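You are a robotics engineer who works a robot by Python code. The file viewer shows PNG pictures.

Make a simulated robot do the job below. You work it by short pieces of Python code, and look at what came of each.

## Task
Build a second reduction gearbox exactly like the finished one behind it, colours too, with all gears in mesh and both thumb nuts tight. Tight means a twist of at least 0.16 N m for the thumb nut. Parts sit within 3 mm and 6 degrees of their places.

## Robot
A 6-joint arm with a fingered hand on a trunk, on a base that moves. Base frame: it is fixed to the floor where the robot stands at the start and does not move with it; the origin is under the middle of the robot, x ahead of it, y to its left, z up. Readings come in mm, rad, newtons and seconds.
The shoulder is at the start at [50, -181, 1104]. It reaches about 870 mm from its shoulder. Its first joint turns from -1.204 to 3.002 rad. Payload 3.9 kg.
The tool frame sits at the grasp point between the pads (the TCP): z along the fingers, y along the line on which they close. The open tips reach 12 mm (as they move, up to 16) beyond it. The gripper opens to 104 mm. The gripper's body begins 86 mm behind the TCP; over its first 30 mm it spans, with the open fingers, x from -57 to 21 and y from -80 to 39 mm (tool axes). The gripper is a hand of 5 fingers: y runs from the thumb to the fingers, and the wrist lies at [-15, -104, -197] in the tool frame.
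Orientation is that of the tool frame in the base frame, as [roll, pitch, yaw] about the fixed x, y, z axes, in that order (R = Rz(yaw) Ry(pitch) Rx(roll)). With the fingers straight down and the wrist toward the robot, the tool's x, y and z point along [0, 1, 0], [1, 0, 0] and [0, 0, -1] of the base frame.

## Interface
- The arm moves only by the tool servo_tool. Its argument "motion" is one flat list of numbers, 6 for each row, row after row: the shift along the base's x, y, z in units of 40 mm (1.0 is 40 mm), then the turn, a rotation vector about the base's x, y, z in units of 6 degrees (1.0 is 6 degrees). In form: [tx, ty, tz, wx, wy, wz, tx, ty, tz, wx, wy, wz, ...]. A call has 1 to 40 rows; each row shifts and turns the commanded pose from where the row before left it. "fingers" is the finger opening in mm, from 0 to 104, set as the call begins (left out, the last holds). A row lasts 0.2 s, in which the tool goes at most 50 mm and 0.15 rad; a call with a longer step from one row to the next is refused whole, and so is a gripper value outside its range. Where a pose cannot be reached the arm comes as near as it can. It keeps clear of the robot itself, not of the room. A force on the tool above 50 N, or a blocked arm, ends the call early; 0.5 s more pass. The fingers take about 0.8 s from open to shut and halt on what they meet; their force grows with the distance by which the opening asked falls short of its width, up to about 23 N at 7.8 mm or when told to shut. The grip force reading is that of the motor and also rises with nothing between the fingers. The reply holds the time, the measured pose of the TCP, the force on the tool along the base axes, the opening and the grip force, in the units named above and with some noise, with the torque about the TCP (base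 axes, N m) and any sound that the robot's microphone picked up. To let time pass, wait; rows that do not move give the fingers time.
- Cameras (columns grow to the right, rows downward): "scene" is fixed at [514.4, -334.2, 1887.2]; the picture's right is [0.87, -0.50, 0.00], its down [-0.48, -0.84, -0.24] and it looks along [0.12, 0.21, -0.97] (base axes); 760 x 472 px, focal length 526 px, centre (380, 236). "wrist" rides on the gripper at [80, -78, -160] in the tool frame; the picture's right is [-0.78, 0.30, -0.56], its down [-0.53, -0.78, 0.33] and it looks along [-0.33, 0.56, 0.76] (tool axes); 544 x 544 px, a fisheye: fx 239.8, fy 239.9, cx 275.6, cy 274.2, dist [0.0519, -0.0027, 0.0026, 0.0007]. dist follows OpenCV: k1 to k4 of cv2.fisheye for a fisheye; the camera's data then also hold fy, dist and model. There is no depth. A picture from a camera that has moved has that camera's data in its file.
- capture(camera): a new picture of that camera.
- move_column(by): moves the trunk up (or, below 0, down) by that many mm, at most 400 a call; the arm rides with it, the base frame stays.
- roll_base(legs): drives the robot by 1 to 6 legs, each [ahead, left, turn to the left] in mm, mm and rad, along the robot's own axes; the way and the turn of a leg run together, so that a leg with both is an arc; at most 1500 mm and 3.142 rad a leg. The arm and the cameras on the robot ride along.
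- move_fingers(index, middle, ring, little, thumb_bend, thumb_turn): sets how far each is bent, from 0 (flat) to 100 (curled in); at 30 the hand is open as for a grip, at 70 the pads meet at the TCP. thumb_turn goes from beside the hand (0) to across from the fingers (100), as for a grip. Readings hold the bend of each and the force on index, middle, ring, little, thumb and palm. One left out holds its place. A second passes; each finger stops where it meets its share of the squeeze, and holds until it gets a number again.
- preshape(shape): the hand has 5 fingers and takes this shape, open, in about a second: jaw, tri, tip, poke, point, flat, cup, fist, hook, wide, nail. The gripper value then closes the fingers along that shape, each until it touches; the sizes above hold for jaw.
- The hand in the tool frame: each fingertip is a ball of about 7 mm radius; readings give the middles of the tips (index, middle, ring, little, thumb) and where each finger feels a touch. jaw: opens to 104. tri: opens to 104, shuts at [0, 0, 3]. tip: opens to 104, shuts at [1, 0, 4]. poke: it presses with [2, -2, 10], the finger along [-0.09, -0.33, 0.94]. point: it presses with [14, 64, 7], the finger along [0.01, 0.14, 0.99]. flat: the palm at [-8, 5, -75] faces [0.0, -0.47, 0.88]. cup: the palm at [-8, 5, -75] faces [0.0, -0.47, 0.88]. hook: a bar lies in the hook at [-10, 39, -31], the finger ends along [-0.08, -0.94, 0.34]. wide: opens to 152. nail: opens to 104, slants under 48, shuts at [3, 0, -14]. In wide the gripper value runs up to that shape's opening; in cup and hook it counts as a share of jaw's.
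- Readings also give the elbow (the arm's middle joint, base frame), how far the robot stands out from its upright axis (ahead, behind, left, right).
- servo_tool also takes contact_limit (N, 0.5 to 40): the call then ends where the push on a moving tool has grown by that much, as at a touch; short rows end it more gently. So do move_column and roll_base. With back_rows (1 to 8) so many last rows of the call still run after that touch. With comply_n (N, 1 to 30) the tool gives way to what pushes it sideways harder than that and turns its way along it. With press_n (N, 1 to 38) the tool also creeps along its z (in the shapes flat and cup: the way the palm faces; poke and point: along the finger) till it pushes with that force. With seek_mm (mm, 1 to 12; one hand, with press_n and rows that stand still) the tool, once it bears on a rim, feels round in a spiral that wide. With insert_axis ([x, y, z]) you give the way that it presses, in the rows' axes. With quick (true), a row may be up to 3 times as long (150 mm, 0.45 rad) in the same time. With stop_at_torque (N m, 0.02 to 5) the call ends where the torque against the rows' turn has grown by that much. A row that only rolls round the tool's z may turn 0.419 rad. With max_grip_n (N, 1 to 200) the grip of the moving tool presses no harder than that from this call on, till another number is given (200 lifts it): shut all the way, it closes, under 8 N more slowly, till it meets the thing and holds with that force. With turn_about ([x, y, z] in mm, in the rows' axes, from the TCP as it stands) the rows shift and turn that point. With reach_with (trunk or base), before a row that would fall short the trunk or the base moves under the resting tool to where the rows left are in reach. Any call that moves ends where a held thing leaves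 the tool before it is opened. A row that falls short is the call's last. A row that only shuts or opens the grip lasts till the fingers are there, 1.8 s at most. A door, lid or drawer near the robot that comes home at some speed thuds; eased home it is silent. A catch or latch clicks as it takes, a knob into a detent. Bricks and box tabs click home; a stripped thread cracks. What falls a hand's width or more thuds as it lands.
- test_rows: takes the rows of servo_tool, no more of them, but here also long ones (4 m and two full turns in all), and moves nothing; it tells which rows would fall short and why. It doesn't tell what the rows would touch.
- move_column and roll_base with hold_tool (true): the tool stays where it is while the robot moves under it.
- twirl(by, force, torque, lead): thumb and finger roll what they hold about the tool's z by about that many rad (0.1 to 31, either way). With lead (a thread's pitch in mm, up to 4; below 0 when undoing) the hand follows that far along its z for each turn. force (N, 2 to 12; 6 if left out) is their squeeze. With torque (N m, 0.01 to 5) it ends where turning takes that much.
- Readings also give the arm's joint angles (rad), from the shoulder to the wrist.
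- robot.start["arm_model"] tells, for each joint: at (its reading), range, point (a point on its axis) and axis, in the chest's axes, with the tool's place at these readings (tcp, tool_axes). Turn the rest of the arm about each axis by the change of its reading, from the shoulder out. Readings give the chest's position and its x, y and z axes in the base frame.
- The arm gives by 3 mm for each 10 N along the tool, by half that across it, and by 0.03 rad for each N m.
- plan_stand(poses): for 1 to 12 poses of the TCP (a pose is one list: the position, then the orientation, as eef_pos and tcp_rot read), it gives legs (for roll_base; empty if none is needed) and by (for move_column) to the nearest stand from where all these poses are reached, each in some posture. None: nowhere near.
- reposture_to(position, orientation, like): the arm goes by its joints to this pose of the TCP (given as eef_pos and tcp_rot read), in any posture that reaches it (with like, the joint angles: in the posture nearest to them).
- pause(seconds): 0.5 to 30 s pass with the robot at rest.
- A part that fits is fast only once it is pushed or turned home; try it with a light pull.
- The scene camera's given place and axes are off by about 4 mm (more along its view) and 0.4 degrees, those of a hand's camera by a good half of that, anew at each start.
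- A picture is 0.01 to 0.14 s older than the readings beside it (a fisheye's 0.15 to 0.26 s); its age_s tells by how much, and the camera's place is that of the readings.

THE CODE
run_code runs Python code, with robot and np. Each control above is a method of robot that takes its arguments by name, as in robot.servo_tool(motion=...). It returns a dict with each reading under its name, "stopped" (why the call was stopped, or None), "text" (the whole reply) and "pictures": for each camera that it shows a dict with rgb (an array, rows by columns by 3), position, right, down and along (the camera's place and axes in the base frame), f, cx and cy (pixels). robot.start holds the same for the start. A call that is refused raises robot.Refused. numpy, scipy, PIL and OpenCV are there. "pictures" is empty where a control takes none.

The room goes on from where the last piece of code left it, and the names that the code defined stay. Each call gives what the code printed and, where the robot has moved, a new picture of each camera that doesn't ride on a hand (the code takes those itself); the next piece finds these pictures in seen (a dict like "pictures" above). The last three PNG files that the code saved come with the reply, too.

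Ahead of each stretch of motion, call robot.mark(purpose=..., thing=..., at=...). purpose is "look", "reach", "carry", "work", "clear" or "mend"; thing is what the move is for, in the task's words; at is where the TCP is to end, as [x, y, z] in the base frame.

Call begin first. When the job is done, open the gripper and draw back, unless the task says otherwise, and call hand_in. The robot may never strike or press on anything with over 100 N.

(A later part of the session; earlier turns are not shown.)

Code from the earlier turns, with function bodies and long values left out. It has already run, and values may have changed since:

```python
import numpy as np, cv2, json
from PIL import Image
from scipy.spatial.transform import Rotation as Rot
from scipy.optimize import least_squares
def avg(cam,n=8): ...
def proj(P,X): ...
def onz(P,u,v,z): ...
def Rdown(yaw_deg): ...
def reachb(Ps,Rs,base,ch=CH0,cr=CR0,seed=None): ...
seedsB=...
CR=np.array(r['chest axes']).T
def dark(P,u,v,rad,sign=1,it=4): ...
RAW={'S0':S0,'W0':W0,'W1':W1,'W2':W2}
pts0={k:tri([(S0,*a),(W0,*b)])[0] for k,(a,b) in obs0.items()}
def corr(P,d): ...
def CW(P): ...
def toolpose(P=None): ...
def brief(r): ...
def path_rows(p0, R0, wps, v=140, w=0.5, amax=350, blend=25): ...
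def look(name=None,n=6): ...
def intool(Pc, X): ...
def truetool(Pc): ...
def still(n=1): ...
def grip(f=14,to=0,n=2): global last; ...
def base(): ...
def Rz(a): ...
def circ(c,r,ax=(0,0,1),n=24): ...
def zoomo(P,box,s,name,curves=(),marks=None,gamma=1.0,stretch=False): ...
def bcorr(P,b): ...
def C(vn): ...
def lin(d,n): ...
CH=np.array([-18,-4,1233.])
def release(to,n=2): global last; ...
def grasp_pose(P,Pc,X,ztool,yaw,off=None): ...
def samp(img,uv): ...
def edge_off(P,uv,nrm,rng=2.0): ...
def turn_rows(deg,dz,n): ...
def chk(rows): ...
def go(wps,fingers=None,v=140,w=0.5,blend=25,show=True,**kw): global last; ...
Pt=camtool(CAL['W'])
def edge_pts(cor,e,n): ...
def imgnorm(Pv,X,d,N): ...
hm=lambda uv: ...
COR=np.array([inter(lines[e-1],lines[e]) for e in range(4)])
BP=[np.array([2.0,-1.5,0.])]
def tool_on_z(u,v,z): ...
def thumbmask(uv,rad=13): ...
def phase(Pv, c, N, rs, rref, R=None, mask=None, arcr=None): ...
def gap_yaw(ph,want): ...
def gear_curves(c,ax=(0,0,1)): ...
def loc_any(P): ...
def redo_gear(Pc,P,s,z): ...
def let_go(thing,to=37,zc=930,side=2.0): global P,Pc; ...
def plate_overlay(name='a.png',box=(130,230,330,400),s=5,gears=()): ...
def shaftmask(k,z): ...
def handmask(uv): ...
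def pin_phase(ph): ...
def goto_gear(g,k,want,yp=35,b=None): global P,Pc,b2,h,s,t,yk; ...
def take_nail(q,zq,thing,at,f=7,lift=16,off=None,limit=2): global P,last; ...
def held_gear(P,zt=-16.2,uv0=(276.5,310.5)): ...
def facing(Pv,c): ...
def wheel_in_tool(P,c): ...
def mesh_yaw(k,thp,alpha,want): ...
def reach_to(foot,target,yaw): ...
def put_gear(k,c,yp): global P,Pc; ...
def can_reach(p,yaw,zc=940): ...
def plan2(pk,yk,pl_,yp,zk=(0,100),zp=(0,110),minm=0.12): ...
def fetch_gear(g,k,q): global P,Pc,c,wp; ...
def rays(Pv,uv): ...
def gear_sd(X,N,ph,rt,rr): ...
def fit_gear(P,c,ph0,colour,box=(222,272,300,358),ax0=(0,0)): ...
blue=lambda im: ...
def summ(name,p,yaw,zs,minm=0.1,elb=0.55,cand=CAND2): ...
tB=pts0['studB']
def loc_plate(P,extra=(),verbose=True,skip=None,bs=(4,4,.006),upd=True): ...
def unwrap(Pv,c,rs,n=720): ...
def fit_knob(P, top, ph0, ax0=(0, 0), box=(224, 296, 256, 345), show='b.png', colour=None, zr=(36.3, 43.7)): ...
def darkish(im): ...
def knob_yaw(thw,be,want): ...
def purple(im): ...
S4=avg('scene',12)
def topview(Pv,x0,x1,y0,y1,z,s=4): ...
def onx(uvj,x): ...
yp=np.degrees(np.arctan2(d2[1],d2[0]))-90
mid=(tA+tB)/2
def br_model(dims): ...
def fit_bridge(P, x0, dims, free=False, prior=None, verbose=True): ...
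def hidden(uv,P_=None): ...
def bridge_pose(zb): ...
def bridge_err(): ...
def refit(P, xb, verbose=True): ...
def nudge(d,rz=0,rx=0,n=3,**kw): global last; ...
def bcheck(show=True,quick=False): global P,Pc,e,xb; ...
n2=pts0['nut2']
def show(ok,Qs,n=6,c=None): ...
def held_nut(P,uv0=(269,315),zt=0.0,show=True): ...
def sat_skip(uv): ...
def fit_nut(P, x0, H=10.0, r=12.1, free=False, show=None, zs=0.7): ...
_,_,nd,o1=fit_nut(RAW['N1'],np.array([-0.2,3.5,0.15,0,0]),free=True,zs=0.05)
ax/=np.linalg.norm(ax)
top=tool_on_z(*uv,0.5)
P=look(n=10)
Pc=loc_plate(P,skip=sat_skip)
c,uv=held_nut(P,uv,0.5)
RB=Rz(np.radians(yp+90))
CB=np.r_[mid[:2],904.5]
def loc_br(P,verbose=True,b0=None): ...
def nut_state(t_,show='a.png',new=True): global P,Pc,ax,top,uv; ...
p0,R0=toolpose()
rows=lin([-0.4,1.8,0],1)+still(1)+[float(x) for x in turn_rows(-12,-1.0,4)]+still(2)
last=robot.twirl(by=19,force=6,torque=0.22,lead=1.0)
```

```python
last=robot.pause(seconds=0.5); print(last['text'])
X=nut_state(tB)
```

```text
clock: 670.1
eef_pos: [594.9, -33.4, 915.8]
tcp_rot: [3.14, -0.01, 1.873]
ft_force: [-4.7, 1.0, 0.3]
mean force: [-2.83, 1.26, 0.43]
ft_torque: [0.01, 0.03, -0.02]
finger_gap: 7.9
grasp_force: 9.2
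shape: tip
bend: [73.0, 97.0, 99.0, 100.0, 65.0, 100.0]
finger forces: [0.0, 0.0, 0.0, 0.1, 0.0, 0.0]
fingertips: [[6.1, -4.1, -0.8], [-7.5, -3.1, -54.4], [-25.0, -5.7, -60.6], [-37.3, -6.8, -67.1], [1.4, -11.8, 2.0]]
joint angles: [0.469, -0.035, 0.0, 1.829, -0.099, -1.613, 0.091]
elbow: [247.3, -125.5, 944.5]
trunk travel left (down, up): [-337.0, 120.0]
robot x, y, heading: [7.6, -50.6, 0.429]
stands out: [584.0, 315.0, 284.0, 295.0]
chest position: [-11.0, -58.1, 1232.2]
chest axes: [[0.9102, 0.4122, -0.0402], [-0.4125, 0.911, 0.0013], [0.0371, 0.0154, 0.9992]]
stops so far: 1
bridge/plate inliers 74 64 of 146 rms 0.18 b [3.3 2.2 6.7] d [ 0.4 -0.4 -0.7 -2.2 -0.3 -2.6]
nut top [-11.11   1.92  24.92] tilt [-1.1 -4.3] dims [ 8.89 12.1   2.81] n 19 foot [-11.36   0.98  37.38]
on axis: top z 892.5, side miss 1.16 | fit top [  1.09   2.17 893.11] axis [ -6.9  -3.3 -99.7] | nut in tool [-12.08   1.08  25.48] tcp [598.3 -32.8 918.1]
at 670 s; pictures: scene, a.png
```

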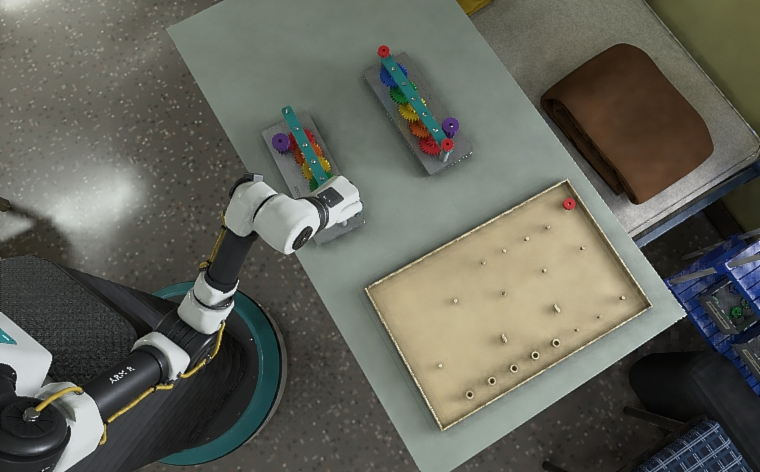

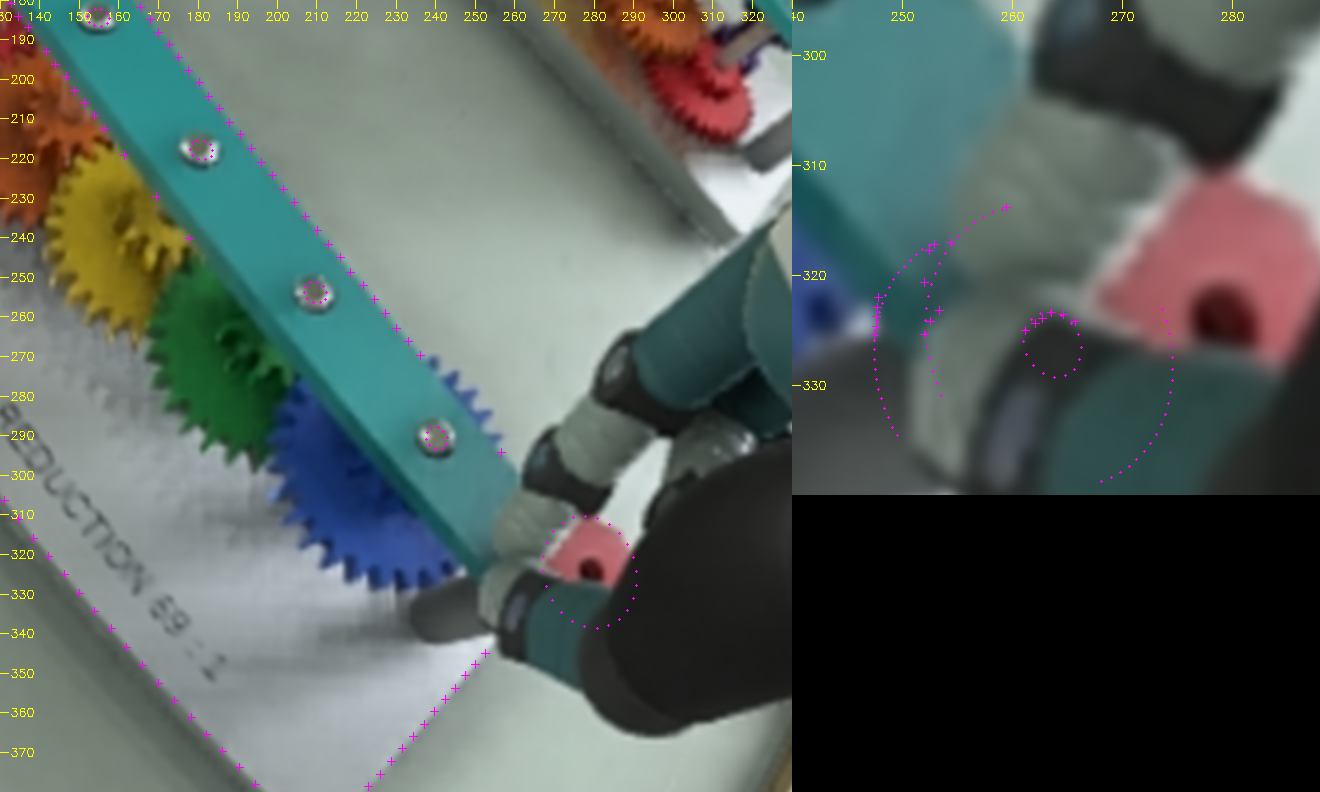

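```python
uv=(279.3,323.8); BP[0]=np.array([3.3,2.2,0.006]); Pc=loc_br(P)
for u in [(279.3,323.8),dark(P,279.3,323.5,3.0)]:
    o=Pc['position']; d=rays(Pc,[u])[0]; k_=((tB[:2]-o[:2])@d[:2])/(d[:2]@d[:2]); X=o+k_*d; print(u,X,intool(Pc,X))
S5=avg('scene',12)
d_=np.abs(S5['rgb']-S4['rgb']).max(2)
o1=zoomo(S4,(250,95,380,250),5,None); o2=zoomo(S5,(250,95,380,250),5,None)
Image.fromarray(np.hstack([o1,o2])).save('a.png')
zoomo(P,(235,280,305,350),12,'b.png',[proj(Pc,circ(np.r_[tB[:2],917],12.1)),proj(Pc,circ(np.r_[tB[:2],917],3,n=12))],gamma=0.8)
```

```text
bridge/plate inliers 74 64 of 146 rms 0.17 b [3.3 2.4 7.4] d [ 0.5 -0.3 -0.7 -2.5 -0.1 -2. ]
(279.3, 323.8) [602.55 -44.4  917.32] [[-12.38   0.46   0.71]]
(np.float64(278.80460724325945), np.float64(325.38441709505383)) [601.95 -45.39 916.  ] [[-13.14  -0.41   2.03]]
at 670 s; pictures: a.png, b.png
```

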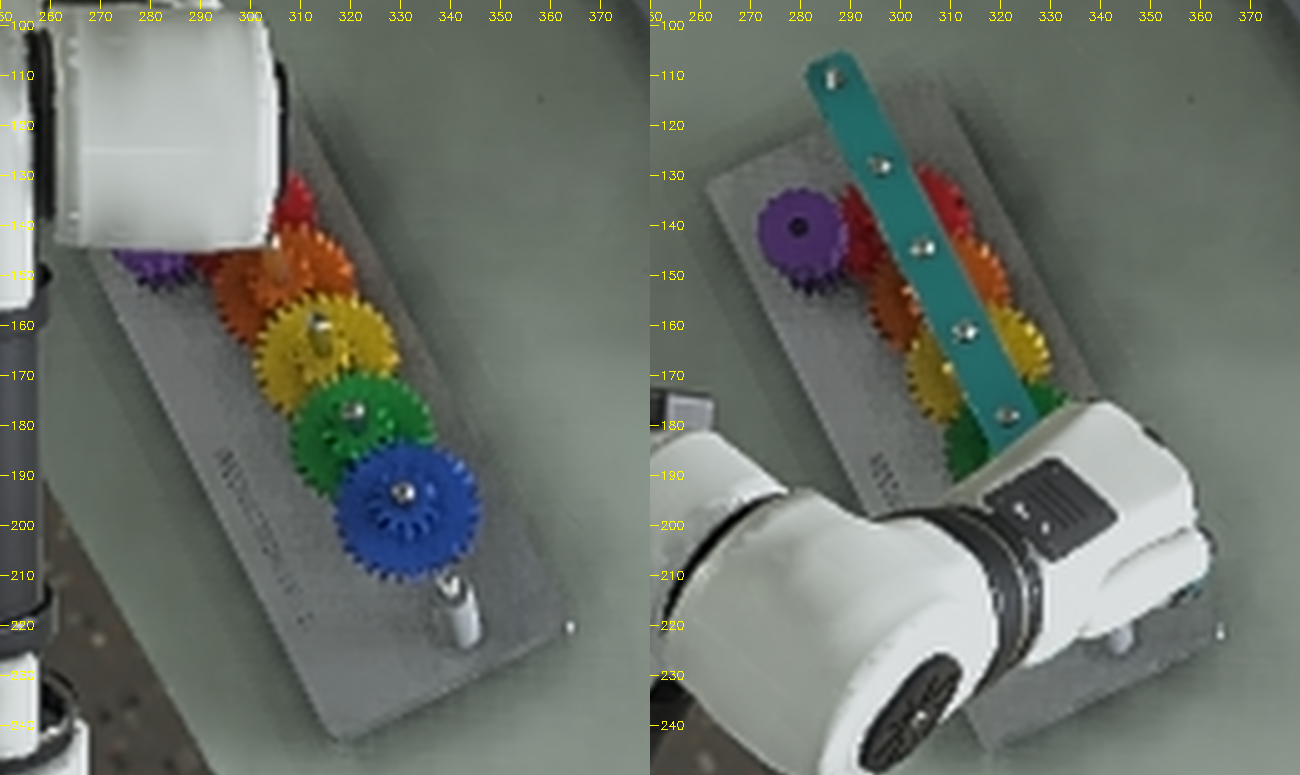

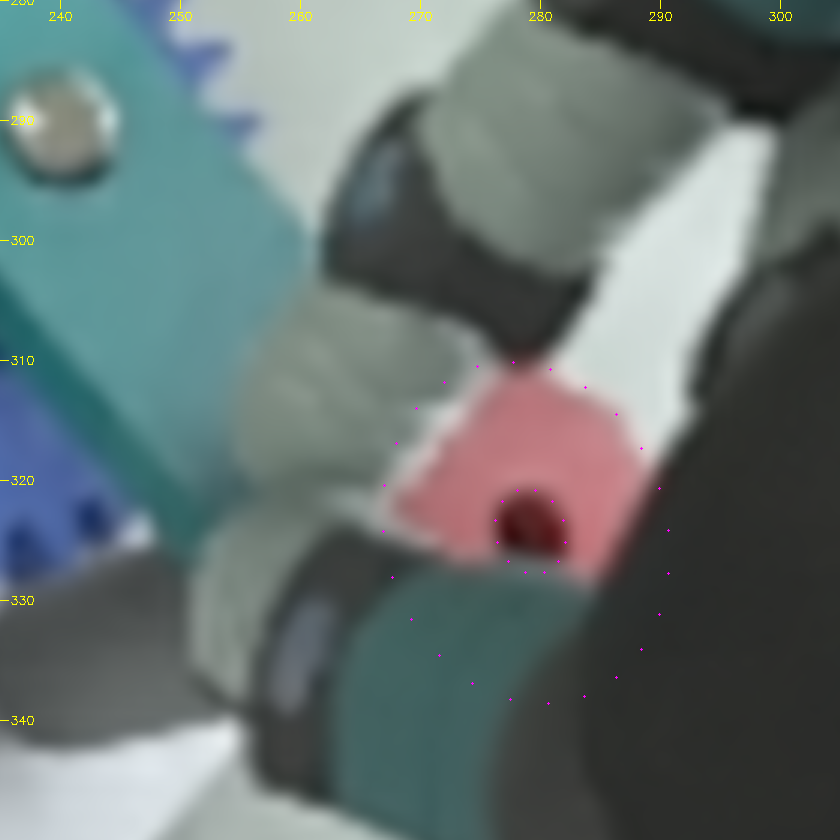

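```python
robot.mark(purpose='mend',thing='thumb nut',at=[float(tB[0]),float(tB[1]),918.])
last=robot.servo_tool(motion=lin([0,0,3],2)+lin([0,0,22],3),fingers=34); brief(last)
last=robot.preshape(shape='tri'); brief(last); print(last['fingertips'])
p0,R0=toolpose(); pc,Rw=grasp_pose(P,Pc,np.r_[tB[:2],917],0.5,62,[0.4,1.0,0])
go([(pc+[0,0,20],Rw)],v=80,fingers=38); print(last['fingertips'])
P=look(n=8); Pc=loc_br(P); uv=proj(Pc,np.r_[tB[:2],917])[0]; X=nut_state(tB,new=False)
zoomo(P,(215,250,325,370),8,'b.png',[proj(Pc,circ(np.r_[tB[:2],917],12.1))],marks=proj(Pt,np.array(last['fingertips'])[[0,1,4]]))
```

```text
t 671.7 pos [596.9, -34.1, 942.5] rot [3.138, -0.01, 1.873] F [1.1, -0.1, -0.5] T [-0.03, 0.01, 0.0] gap 34.7 grip 0.0 stopped None
    ["joints allow a turn about the tool's z of: [1.571, -1.571]", 'stops so far: 1']
t 672.6 pos [597.1, -34.1, 942.5] rot [3.138, -0.01, 1.873] F [0.7, 0.4, -0.3] T [0.0, 0.02, -0.02] gap 100.7 grip 0.1 stopped None
    ['stops so far: 1']
[[8.1, 59.4, 2.9], [-9.6, 55.0, 3.7], [-25.1, -7.0, -54.7], [-36.0, -8.3, -61.8], [-0.2, -58.8, 2.2]]
t 674.9 pos [600.9, -47.6, 936.8] rot [3.139, -0.001, 2.642] F [0.4, 0.3, -1.3] T [0.01, 0.04, 0.02] gap 38.8 grip 0.0 stopped None
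    ["joints allow a turn about the tool's z of: [2.269, -0.698]", 'stops so far: 1']
[[9.6, 25.0, 4.3], [-9.1, 25.7, 3.7], [-25.1, -7.0, -54.7], [-36.0, -8.3, -61.8], [-0.3, -26.9, 2.7]]
bridge/plate inliers 82 45 of 141 rms 0.23 b [4.2 2.3 6.4] d [ 0.5 -0.3 -0.7 -0.6 -0.5 -0.3]
bridge/plate inliers 82 45 of 141 rms 0.23 b [4.2 2.3 6.4] d [ 0.5 -0.3 -0.7 -0.6 -0.5 -0.3]
nut top [ 2.59  1.8  20.6 ] tilt [-1.6 -4.3] dims [ 8.89 12.1   2.91] n 63 foot [ 2.25  0.87 33.06]
on axis: top z 916.6, side miss 0.18 | fit top [ -0.3    0.39 916.95] axis [ -1.2  -7.7 -99.7] | nut in tool [ 2.27  1.73 21.  ] tcp [603.5 -47.1 937.5]
at 675 s; pictures: scene, a.png, b.png
```

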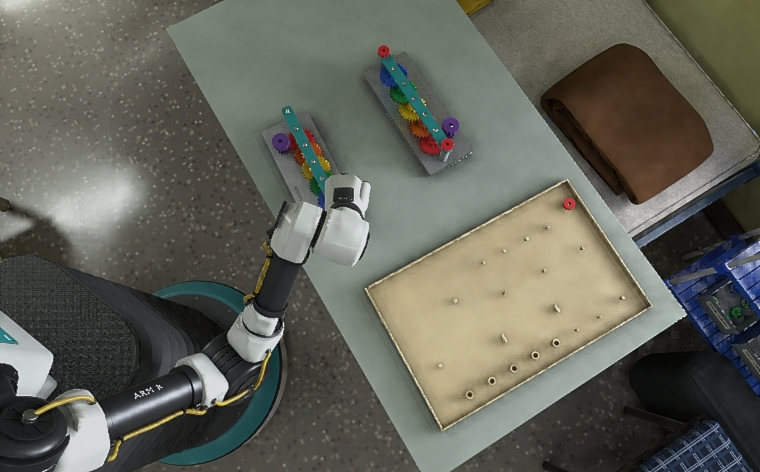

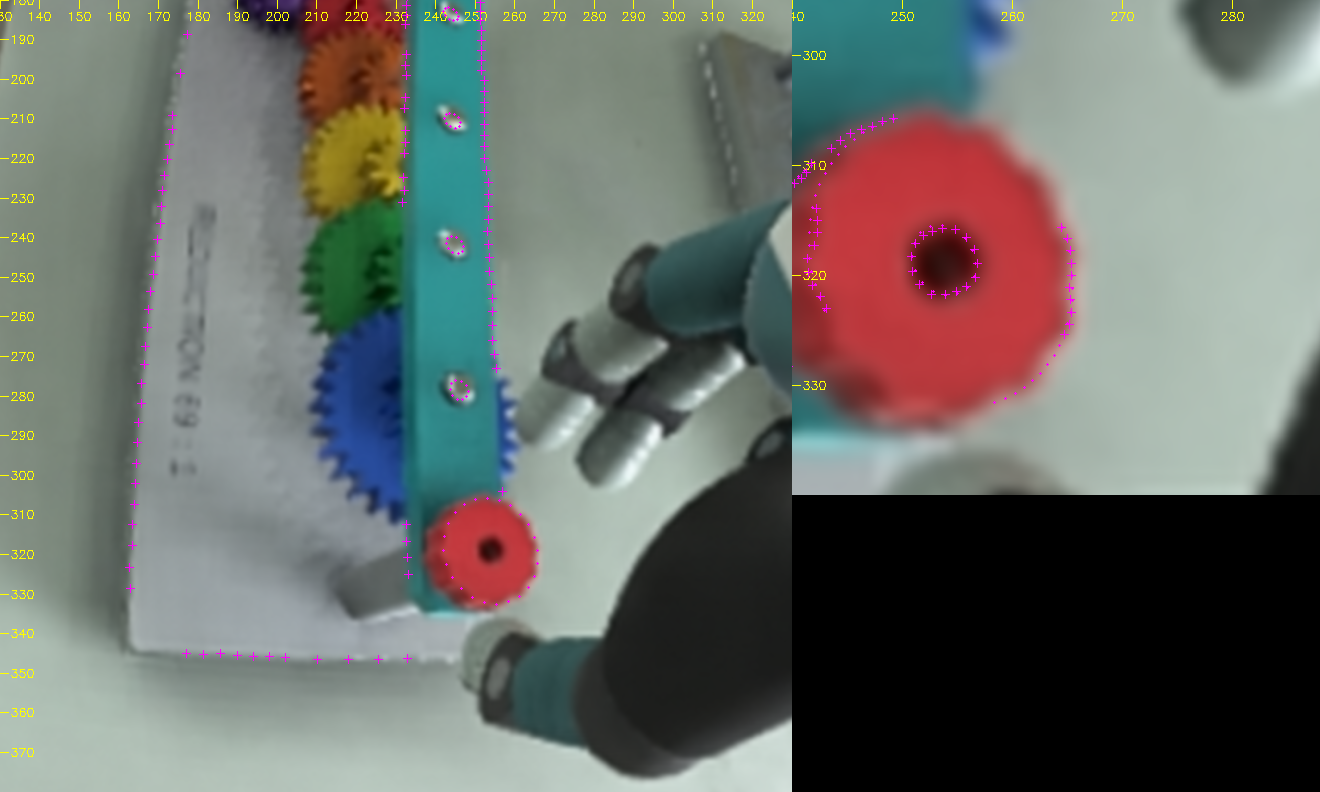

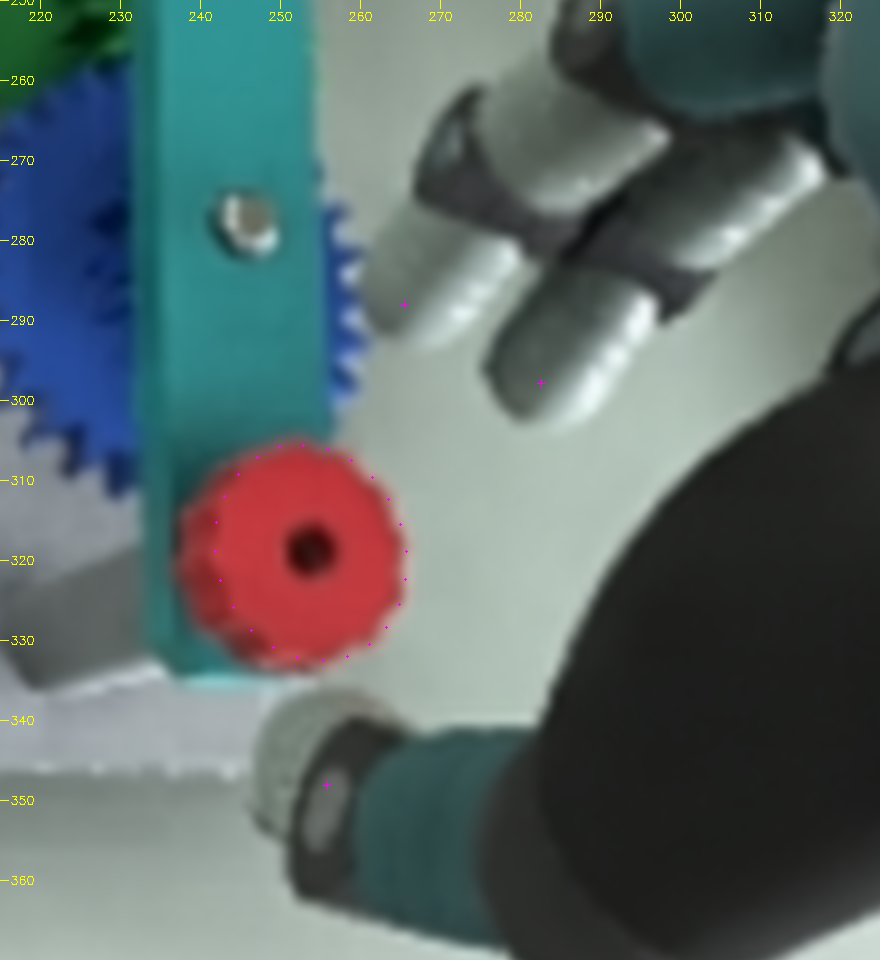

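```python
GT=np.array([0.6,1.6,0.]); nutB=np.r_[tB[:2],916.8]
pc,Rw=grasp_pose(P,Pc,nutB,0.6,62,GT); p0,R0=toolpose(P)
rows=path_rows(p0,R0,[(pc+[0,0,8],Rw),(pc,Rw)],v=25,blend=3); assert chk(rows)
last=robot.servo_tool(motion=rows,contact_limit=2.5); brief(last)
BP[0]=np.array([4.,2.3,0.006]); P=look(n=8); Pc=loc_br(P); q=intool(Pc,nutB)[0]; print('nut in tool',q)
zoomo(P,(225,265,315,365),6,'b.png',[proj(Pc,circ(nutB,12.1))])
if not last['stopped'] and np.hypot(*(q[:2]-GT[:2]))<1.8 and abs(q[2]-0.6)<1.6:
    robot.mark(purpose='work',thing='thumb nut',at=[float(tB[0]),float(tB[1]),918.])
    grip(18,n=3); print(last['fingertips'],last.get('touch'))
    P=look(n=8); Pc=loc_br(P); print('nut in tool',intool(Pc,nutB)[0]); zoomo(P,(225,265,315,365),9,'a.png',[proj(Pc,circ(nutB,12.1))])
```

```text
t 676.3 pos [599.3, -46.5, 916.8] rot [3.139, -0.004, 2.65] F [0.8, 0.8, -0.4] T [0.01, 0.0, -0.01] gap 38.7 grip 0.0 stopped None
    ["joints allow a turn about the tool's z of: [2.443, -0.873]", 'stops so far: 1']
bridge/plate inliers 76 45 of 140 rms 0.24 b [2.8 1.3 7.5] d [ 1.9 -1.1 -2.7  1.9  0.2  1.1]
nut in tool [0.23 0.97 2.23]
at 676 s; pictures: scene, b.png
```

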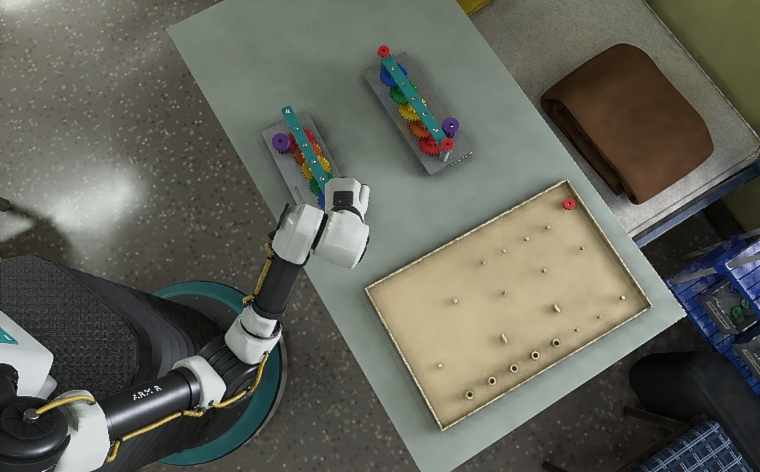

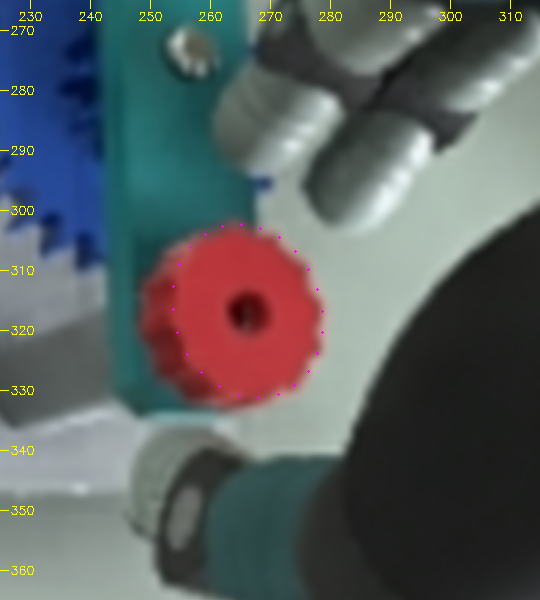

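```python
robot.mark(purpose='work',thing='thumb nut',at=[float(tB[0]),float(tB[1]),917.])
p0,R0=toolpose(); last=robot.servo_tool(motion=lin(R0@[0.1,-0.9,0.6],1)+still(3),fingers=0,max_grip_n=18); print(last['text'])
P=look(n=8); zoomo(P,(225,265,315,365),9,'a.png')
```

```text
clock: 677.6
eef_pos: [599.2, -46.3, 915.3]
tcp_rot: [3.14, -0.004, 2.65]
ft_force: [0.5, -0.6, 0.0]
mean force: [0.38, 0.31, 0.15]
ft_torque: [0.01, -0.02, 0.02]
finger_gap: 18.7
grasp_force: 18.1
shape: tri
bend: [64.0, 64.0, 96.0, 97.0, 62.0, 100.0]
finger forces: [5.6, 5.9, 0.1, 0.0, 10.9, 0.0]
fingertips: [[9.5, 15.5, 4.2], [-9.8, 13.5, 4.8], [-24.9, -6.9, -57.0], [-35.8, -8.0, -64.4], [0.6, -18.0, 3.6]]
touch: [[6.3, 10.5, 3.8], [-6.3, 11.2, 3.8], -, -, [1.5, -11.1, 3.7]]
joint angles: [0.52, 0.265, 0.0, 1.78, 0.646, -1.682, -0.445]
elbow: [295.4, -214.4, 961.8]
joints allow a turn about the tool's z of: [2.443, -0.873]
trunk travel left (down, up): [-337.0, 120.0]
robot x, y, heading: [7.7, -50.6, 0.429]
stands out: [597.0, 314.0, 284.0, 366.0]
chest position: [-7.9, -57.0, 1233.6]
chest axes: [[0.9102, 0.4122, -0.0412], [-0.4124, 0.911, 0.0026], [0.0386, 0.0146, 0.9991]]
stops so far: 1
at 678 s; pictures: scene, a.png
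```

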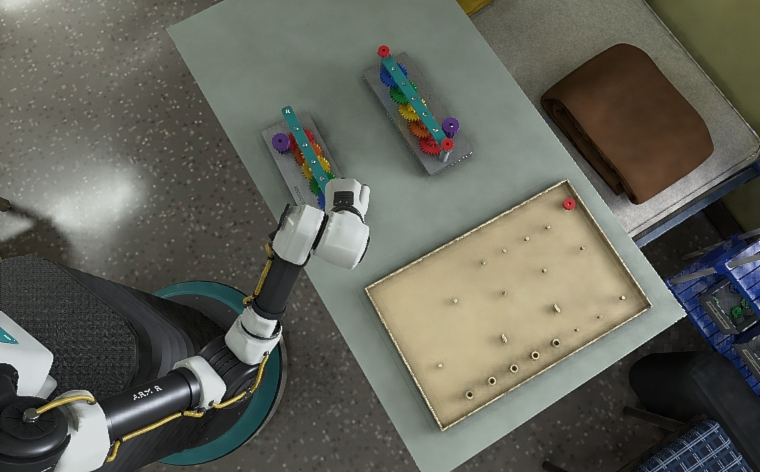

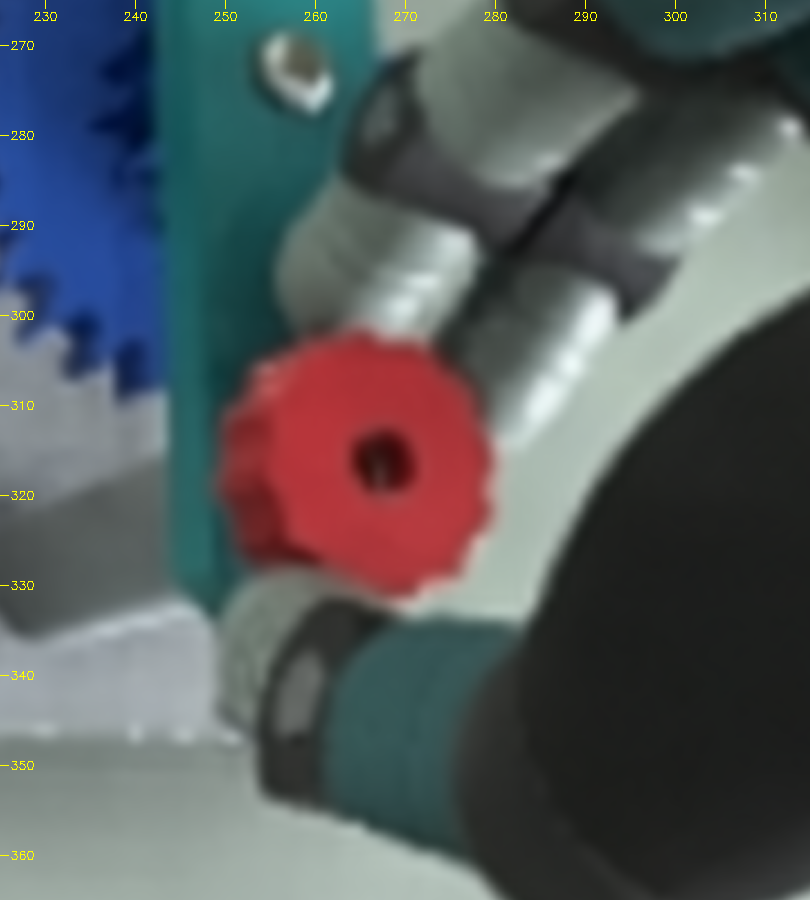

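```python
def lobes(Pv,c):
    return phase(Pv,c,12,(12.0,12.5),8,arcr=(facing(Pv,c)+180-35,30))
def twist(deg,tq=0.22,step=3.,f=24,dz=0):
    global last
    p0,R0=toolpose(); rows=[float(x) for x in turn_rows(-deg,dz,int(round(deg/step)))]; assert chk(rows)
    last=robot.servo_tool(motion=rows,stop_at_torque=tq,max_grip_n=f); brief(last); p1,R1=toolpose()
    print('turned %.1f deg'%np.degrees(Rot.from_matrix(R1@R0.T).as_rotvec()[2]),'moved',p1-p0,last['finger forces'],[last['fingertips'][i] for i in (0,1,4)])
twist(60)
P=look(n=8); zoomo(P,(225,265,315,365),9,'a.png')
```

```text
t 680.7 pos [598.6, -46.5, 916.5] rot [3.138, -0.001, 2.214] F [-1.1, 1.4, 0.6] T [0.02, 0.01, 0.2] gap 13.6 grip 23.3 stopped stopped in row 10: the torque grew by the amount asked; the commanded pose is now the measured one
    ['touch: [[6.3, 10.7, 4.6], [-6.4, 10.1, 4.1], -, -, [-1.2, -12.2, 2.9]]', "joints allow a turn about the tool's z of: [1.92, -1.222]", 'stops so far: 1', 'stopped in row 10: the torque grew by the amount asked; the commanded pose is now the measured one']
turned -24.9 deg moved [-1.88 -0.92  1.2 ] [14.8, 9.9, 0.0, 0.0, 20.9, 0.0] [[7.8, 14.3, 3.8], [-9.6, 13.1, 4.1], [-1.1, -17.0, 2.9]]
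at 681 s; pictures: scene, a.png
```

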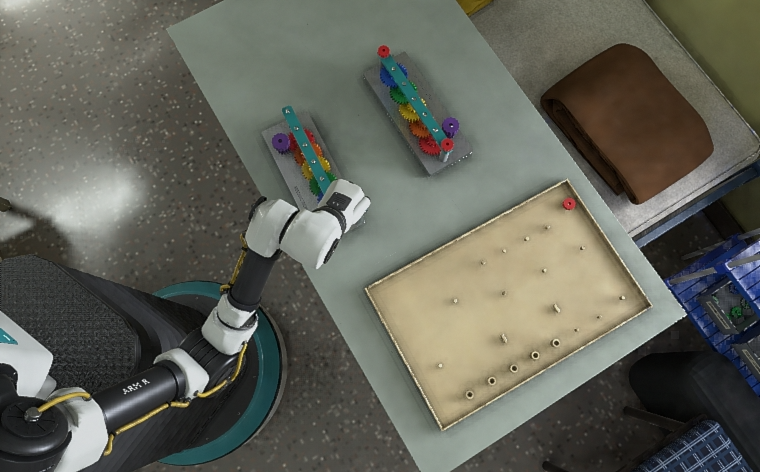

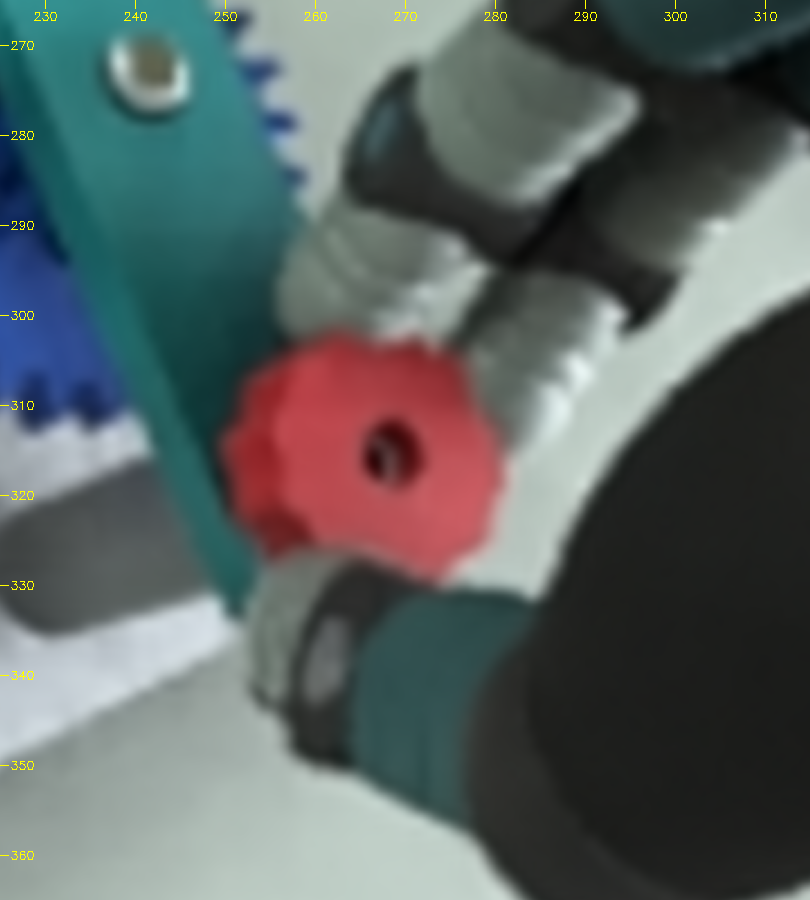

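```python
Ts=[]
for i in range(2):
    last=robot.pause(seconds=0.5); Ts.append(last['ft_torque']); print(last['ft_torque'],last['mean force'],last['finger forces'],last.get('sound'))
print(np.mean(Ts,0))
```

```text
[0.06, -0.02, 0.19] [-1.15, 0.36, 0.01] [14.3, 9.5, 0.1, 0.1, 20.7, 0.0] None
[0.01, 0.02, 0.22] [-1.08, 0.14, -0.43] [14.0, 9.7, 0.0, 0.1, 20.5, 0.1] None
[0.03 0.   0.21]
at 682 s; pictures: scene
```

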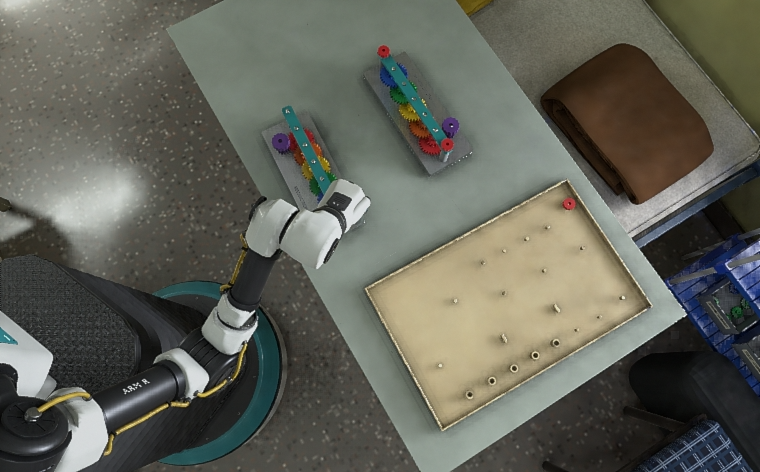

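```python
twist(7.5,tq=0.06,step=1.5)
last=robot.pause(seconds=0.5); print(last['ft_torque'],last['mean force'],last.get('sound'),last['touch'])
```

```text
t 683.4 pos [598.8, -46.3, 916.5] rot [3.14, -0.008, 2.084] F [-1.7, -0.7, -0.4] T [0.03, 0.0, 0.22] gap 13.6 grip 23.3 stopped None
    ['touch: [[6.4, 10.3, 3.4], [-7.2, 9.1, 3.7], -, -, [-0.5, -11.7, 3.3]]', "joints allow a turn about the tool's z of: [1.745, -1.396]", 'stops so far: 1']
turned -7.3 deg moved [-0.08  0.94 -0.5 ] [13.6, 9.9, 0.1, 0.0, 21.3, 0.0] [[7.8, 14.3, 3.8], [-9.6, 13.1, 4.1], [0.1, -16.6, 2.8]]
[-0.02, 0.01, 0.22] [-1.65, -0.11, 0.08] None [[5.7, 9.8, 3.7], [-7.3, 9.2, 3.8], None, None, [0.2, -12.0, 3.5]]
at 684 s; pictures: scene
```

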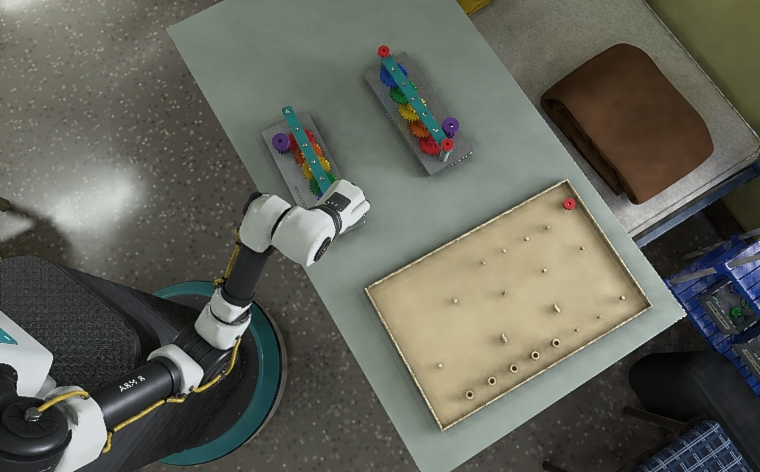

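```python
Pprev=P; P=look(n=10); BP[0]=np.array([4.,2.3,0.006]); Pc=loc_br(P); Pcp=loc_br(Pprev)
S6=avg('scene',12)
def scene_pts(S):
    Sv=dict(C('S2')); Sv['rgb']=S['rgb']; out=[]
    for u,v,r_,sg in ((279.8,140.5,1.8,1),):
        a=dark(Sv,u,v,r_,sg); out.append(onz(Sv,*a,884.5))
    return np.round(out,1)
print(scene_pts(S5),scene_pts(S6))
o1=zoomo(Pprev,(240,290,295,340),10,None); o2=zoomo(P,(240,290,295,340),10,None)
for Pv,Pr in ((Pcp,Pprev),(Pc,P)):
    u=dark(Pr,268.5,315.5,3.2); cN=tool_on_z(*u,0.5); Q=dict(Pt); Q['rgb']=Pr['rgb']; print(np.round(phase(Q,cN,12,(11.9,12.4),8,arcr=(180,45)),2),np.round(phase(Q,cN+[0,0,9],12,(11.9,12.4),10,arcr=(-10,35)),2))
Image.fromarray(np.hstack([o1,o2])).save('a.png')
```

```text
bridge/plate inliers 78 58 of 145 rms 0.17 b [2.9 2.2 7.1] d [ 0.3 -0.2 -0.5 -1.6  1.  -1.8]
bridge/plate inliers 80 48 of 137 rms 0.17 b [2.9 2.5 4.1] d [ 0.2 -0.1 -0.3 -2.   1.  -1.6]
[[570.5 157.2 884.5]] [[570.4 157.1 884.5]]
[13.96  0.45  0.21] [12.1   0.81  0.15]
[10.68  0.53  0.21] [12.58  0.79  0.15]
at 684 s; pictures: a.png
```

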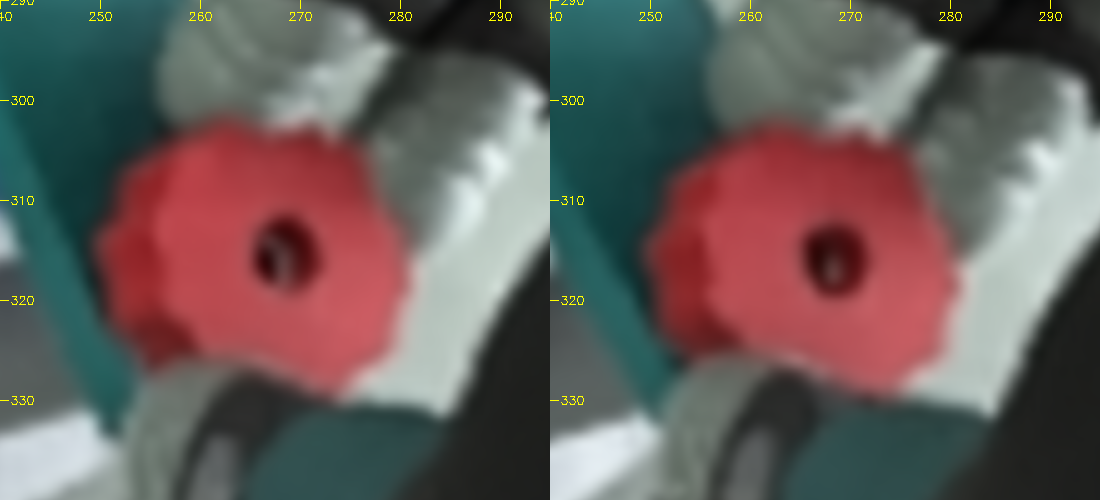

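```python
twist(10,tq=0.07,step=2.)
last=robot.pause(seconds=0.5); print(last['ft_torque'],last['mean force'],last.get('sound'),last['touch'])
```

```text
t 685.1 pos [598.7, -46.4, 916.6] rot [-3.14, -0.006, 1.911] F [-0.5, 1.4, 0.0] T [0.02, -0.01, 0.25] gap 13.5 grip 22.9 stopped None
    ['touch: [[5.8, 9.7, 3.5], [-8.2, 9.8, 3.5], -, -, [-0.3, -12.6, 2.9]]', "joints allow a turn about the tool's z of: [1.571, -1.571]", 'stops so far: 1']
turned -10.0 deg moved [-0.45  0.48 -1.05] [14.8, 10.5, 0.0, 0.1, 20.7, 0.1] [[7.8, 14.3, 3.8], [-9.6, 13.1, 4.1], [0.1, -16.6, 2.8]]
[0.03, 0.0, 0.27] [-0.5, 1.7, -0.29] None [[6.4, 10.5, 4.1], [-7.9, 9.6, 3.9], None, None, [-0.2, -11.6, 3.5]]
at 686 s; pictures: scene
```

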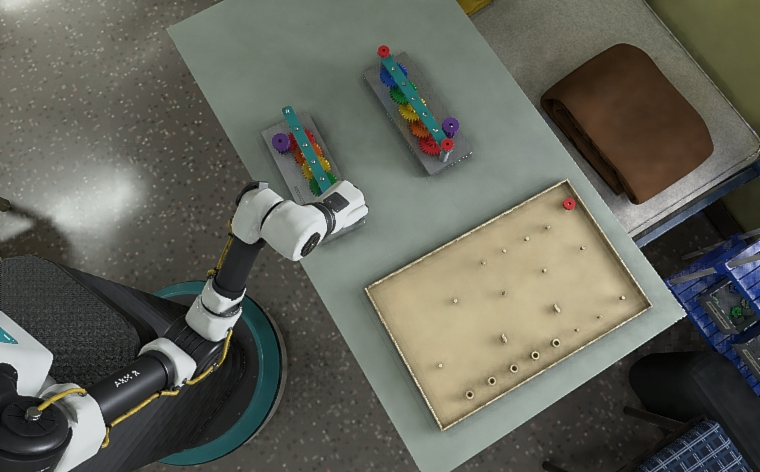

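```python
p0,R0=toolpose(); robot.mark(purpose='clear',thing='thumb nut',at=[float(p0[0]),float(p0[1]),950.]); release(38)
p0,R0=toolpose(); go([(np.r_[p0[:2],950],R0)],v=110)
P=look(n=10); Pc=loc_br(P); uv=proj(Pc,nutB)[0]; X=nut_state(tB,new=False); RAW['NB']=P; NBc=Pc
def stand2(cand,p,yaw,zs,elb=0.45,q1=1.35,q4=0.6,ch=CH,cr=CR):
    cand=np.atleast_2d(np.array(cand,float)); ok=np.ones(len(cand),bool)
    for dz in zs:
        Rb=Rot.from_euler('z',cand[:,2:3]).as_matrix(); d=np.array(p)+[0,0,dz]-np.c_[cand[:,:2],np.zeros(len(cand))]
        Q,e,m,pts=reachb(np.einsum('nji,nj->ni',Rb,d),Rb.transpose(0,2,1)@Rdown(yaw),(0,0,0),ch=ch,cr=cr,seed=seedsB[0])
        el=np.einsum('nij,nj->ni',Rb,pts[:,2])+np.c_[cand[:,:2],np.zeros(len(cand))]
        ok&=(e<1)&(m>0.1)&(Q[:,2]>elb)&(el[:,2]>985)&(Q[:,1]<q1)&(Q[:,1]>-0.13)&(np.abs(Q[:,4])>q4)
    return ok,Q,el
cand=np.array([(x,y,th) for x in np.arange(150,231,10.) for y in np.arange(-330,71,20.) for th in np.arange(0.7,1.5,0.05)])
for yw in (-62,62):
    ok,Q,el=stand2(cand,[n2[0],n2[1],832],yw,(90,0)); print(yw,ok.sum())
    for x in np.unique(cand[ok][:,0])[:5]:
        i=np.where(ok&(cand[:,0]==x))[0]; j=i[Q[i,2].argmax()]; print('  ',len(i),cand[j].round(2),Q[j].round(2),el[j].round())
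```

```text
t 687.2 pos [599.0, -46.7, 917.0] rot [-3.141, -0.005, 1.904] F [0.0, 0.8, 0.4] T [0.04, -0.01, -0.01] gap 38.1 grip 0.2 stopped None
    ['mean force: [-0.03, 0.75, -0.09]', "joints allow a turn about the tool's z of: [1.571, -1.571]", 'stops so far: 1']
t 688.4 pos [597.8, -47.5, 947.6] rot [-3.141, -0.005, 1.904] F [0.0, 0.2, 0.1] T [0.02, 0.0, -0.02] gap 38.1 grip 0.0 stopped None
    ["joints allow a turn about the tool's z of: [1.571, -1.396]", 'stops so far: 1']
bridge/plate inliers 81 54 of 146 rms 0.19 b [2.  3.8 9.5] d [-0.2  0.1  0.2 -2.2  0.8 -2.5]
bridge/plate inliers 81 54 of 146 rms 0.19 b [2.  3.8 9.5] d [-0.2  0.1  0.2 -2.2  0.8 -2.5]
nut top [ 0.33  1.11 31.19] tilt [-0. -3.] dims [ 8.89 12.1   3.07] n 58 foot [ 0.32  0.46 43.68]
on axis: top z 916.6, side miss 0.01 | fit top [ -0.18  -0.02 917.11] axis [ -5.3  -1.8 -99.8] | nut in tool [ 0.28  1.28 31.71] tcp [601.4 -45.4 948.3]
-62 127
   6 [200.   -90.     1.15] [ 0.35  1.03  0.59  0.33 -1.29  1.59] [ 666. -187. 1079.]
   20 [ 210.  -170.     1.2] [ 0.33  0.99  0.73  0.31 -1.43  1.71] [ 674. -242. 1068.]
   36 [ 220.   -210.      1.25] [ 0.23  1.02  0.85  0.38 -1.5   1.81] [ 686. -278. 1068.]
   65 [ 230.  -190.     1.2] [ 0.2   1.01  0.94  0.39 -1.53  1.82] [ 689. -286. 1064.]
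62 42
   2 [ 210.  -310.     1.2] [ 0.51  1.08  0.57  1.41 -1.01 -0.9 ] [ 694. -372. 1109.]
   13 [ 220.   -310.      1.15] [ 0.46  1.06  0.72  1.37 -1.   -0.79] [ 695. -398. 1095.]
   27 [ 230.   -330.      1.15] [ 0.38  1.05  0.85  1.35 -0.97 -0.67] [ 700. -428. 1087.]
at 688 s; pictures: scene, a.png
```

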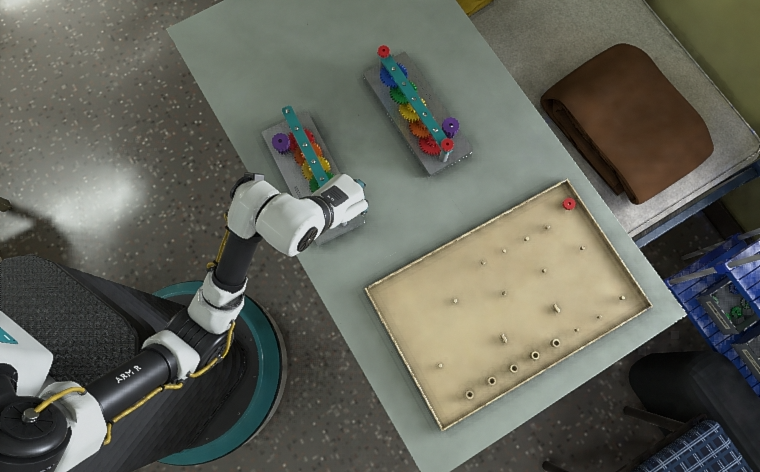

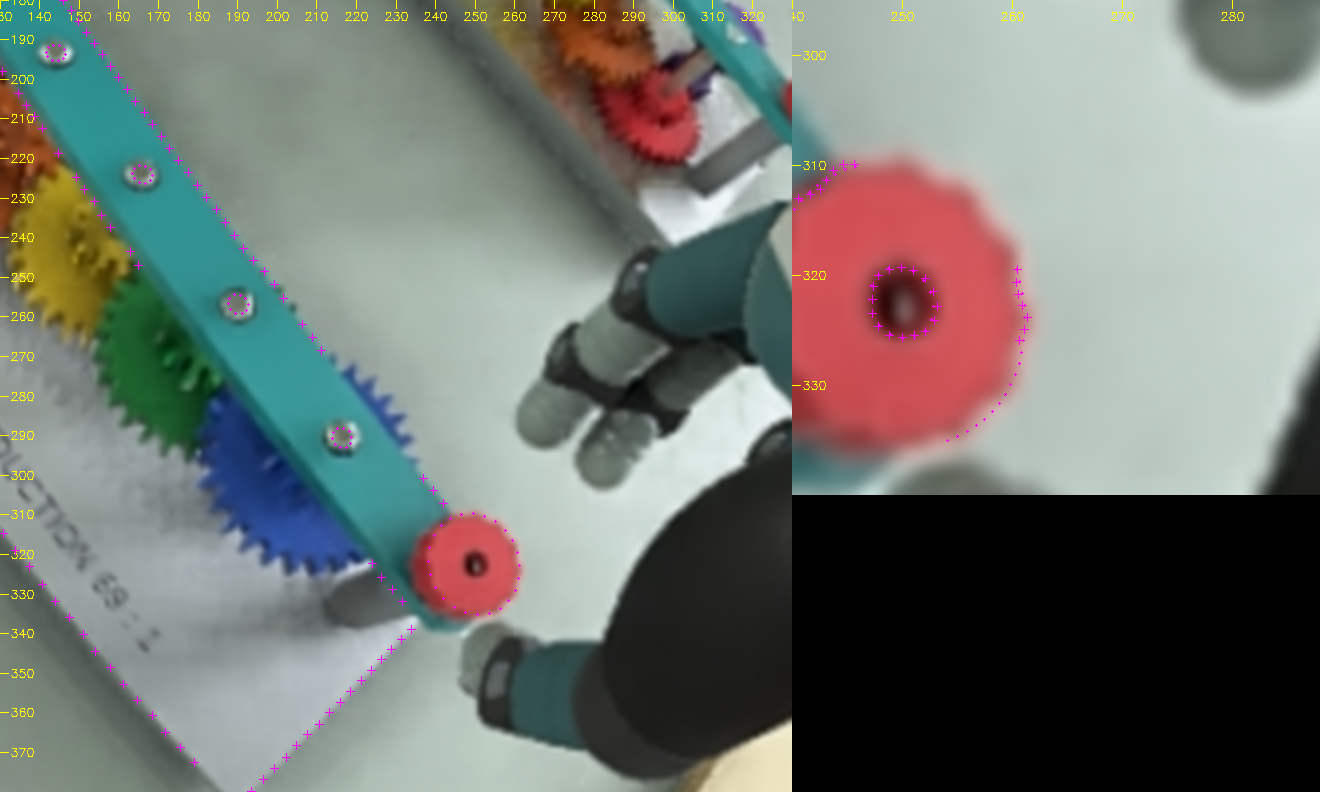

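```python
Sv=C('S2'); print([onz(Sv,u,v,820.5).round() for u,v in ((167,28),(422,472),(686,314))])
c0=base()
def after(legs):
    c=c0.copy()
    for a,l,th in legs:
        V=np.eye(2) if abs(th)<1e-6 else np.array([[np.sin(th),-(1-np.cos(th))],[1-np.cos(th),np.sin(th)]])/th
        c[:2]+=Rz(c[2])[:2,:2]@V@[a,l]; c[2]+=th
    return c.round(2)
for X_,yw in (([1035,-245,832],-62),([1035,-245,832],62),([1100,-100,900],0),([1150,-100,900],0),([1200,-100,950],0),([1250,-100,1000],0),([1300,-100,1000],0)):
    r=robot.plan_stand(poses=[[float(v) for v in X_]+Rot.from_matrix(Rdown(yw)).as_euler('xyz').tolist()]); print(X_,yw,r['legs'],r['by'],after(r['legs']) if r['legs'] else None)
Image.fromarray(np.hstack([np.clip(RAW[n]['rgb'],0,255).astype(np.uint8) for n in ('W0','W1','N1')])).save('a.png')
```

```text
[array([476., 567., 820.]), array([ 499., -542.,  820.]), array([1114., -554.,  820.])]
[1035, -245, 832] -62 [[150.0, -75.0, 0.0], [0.0, 0.0, 0.262]] -300.0 [175.3  -56.41   0.69]
[1035, -245, 832] 62 [[0.0, -450.0, 0.0], [0.0, 0.0, 0.524]] -300.0 [ 194.88 -459.82    0.95]
[1100, -100, 900] 0 None None None
[1150, -100, 900] 0 None None None
[1200, -100, 950] 0 None None None
[1250, -100, 1000] 0 None None None
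[1300, -100, 1000] 0 None None None
at 688 s; pictures: scene, a.png
```

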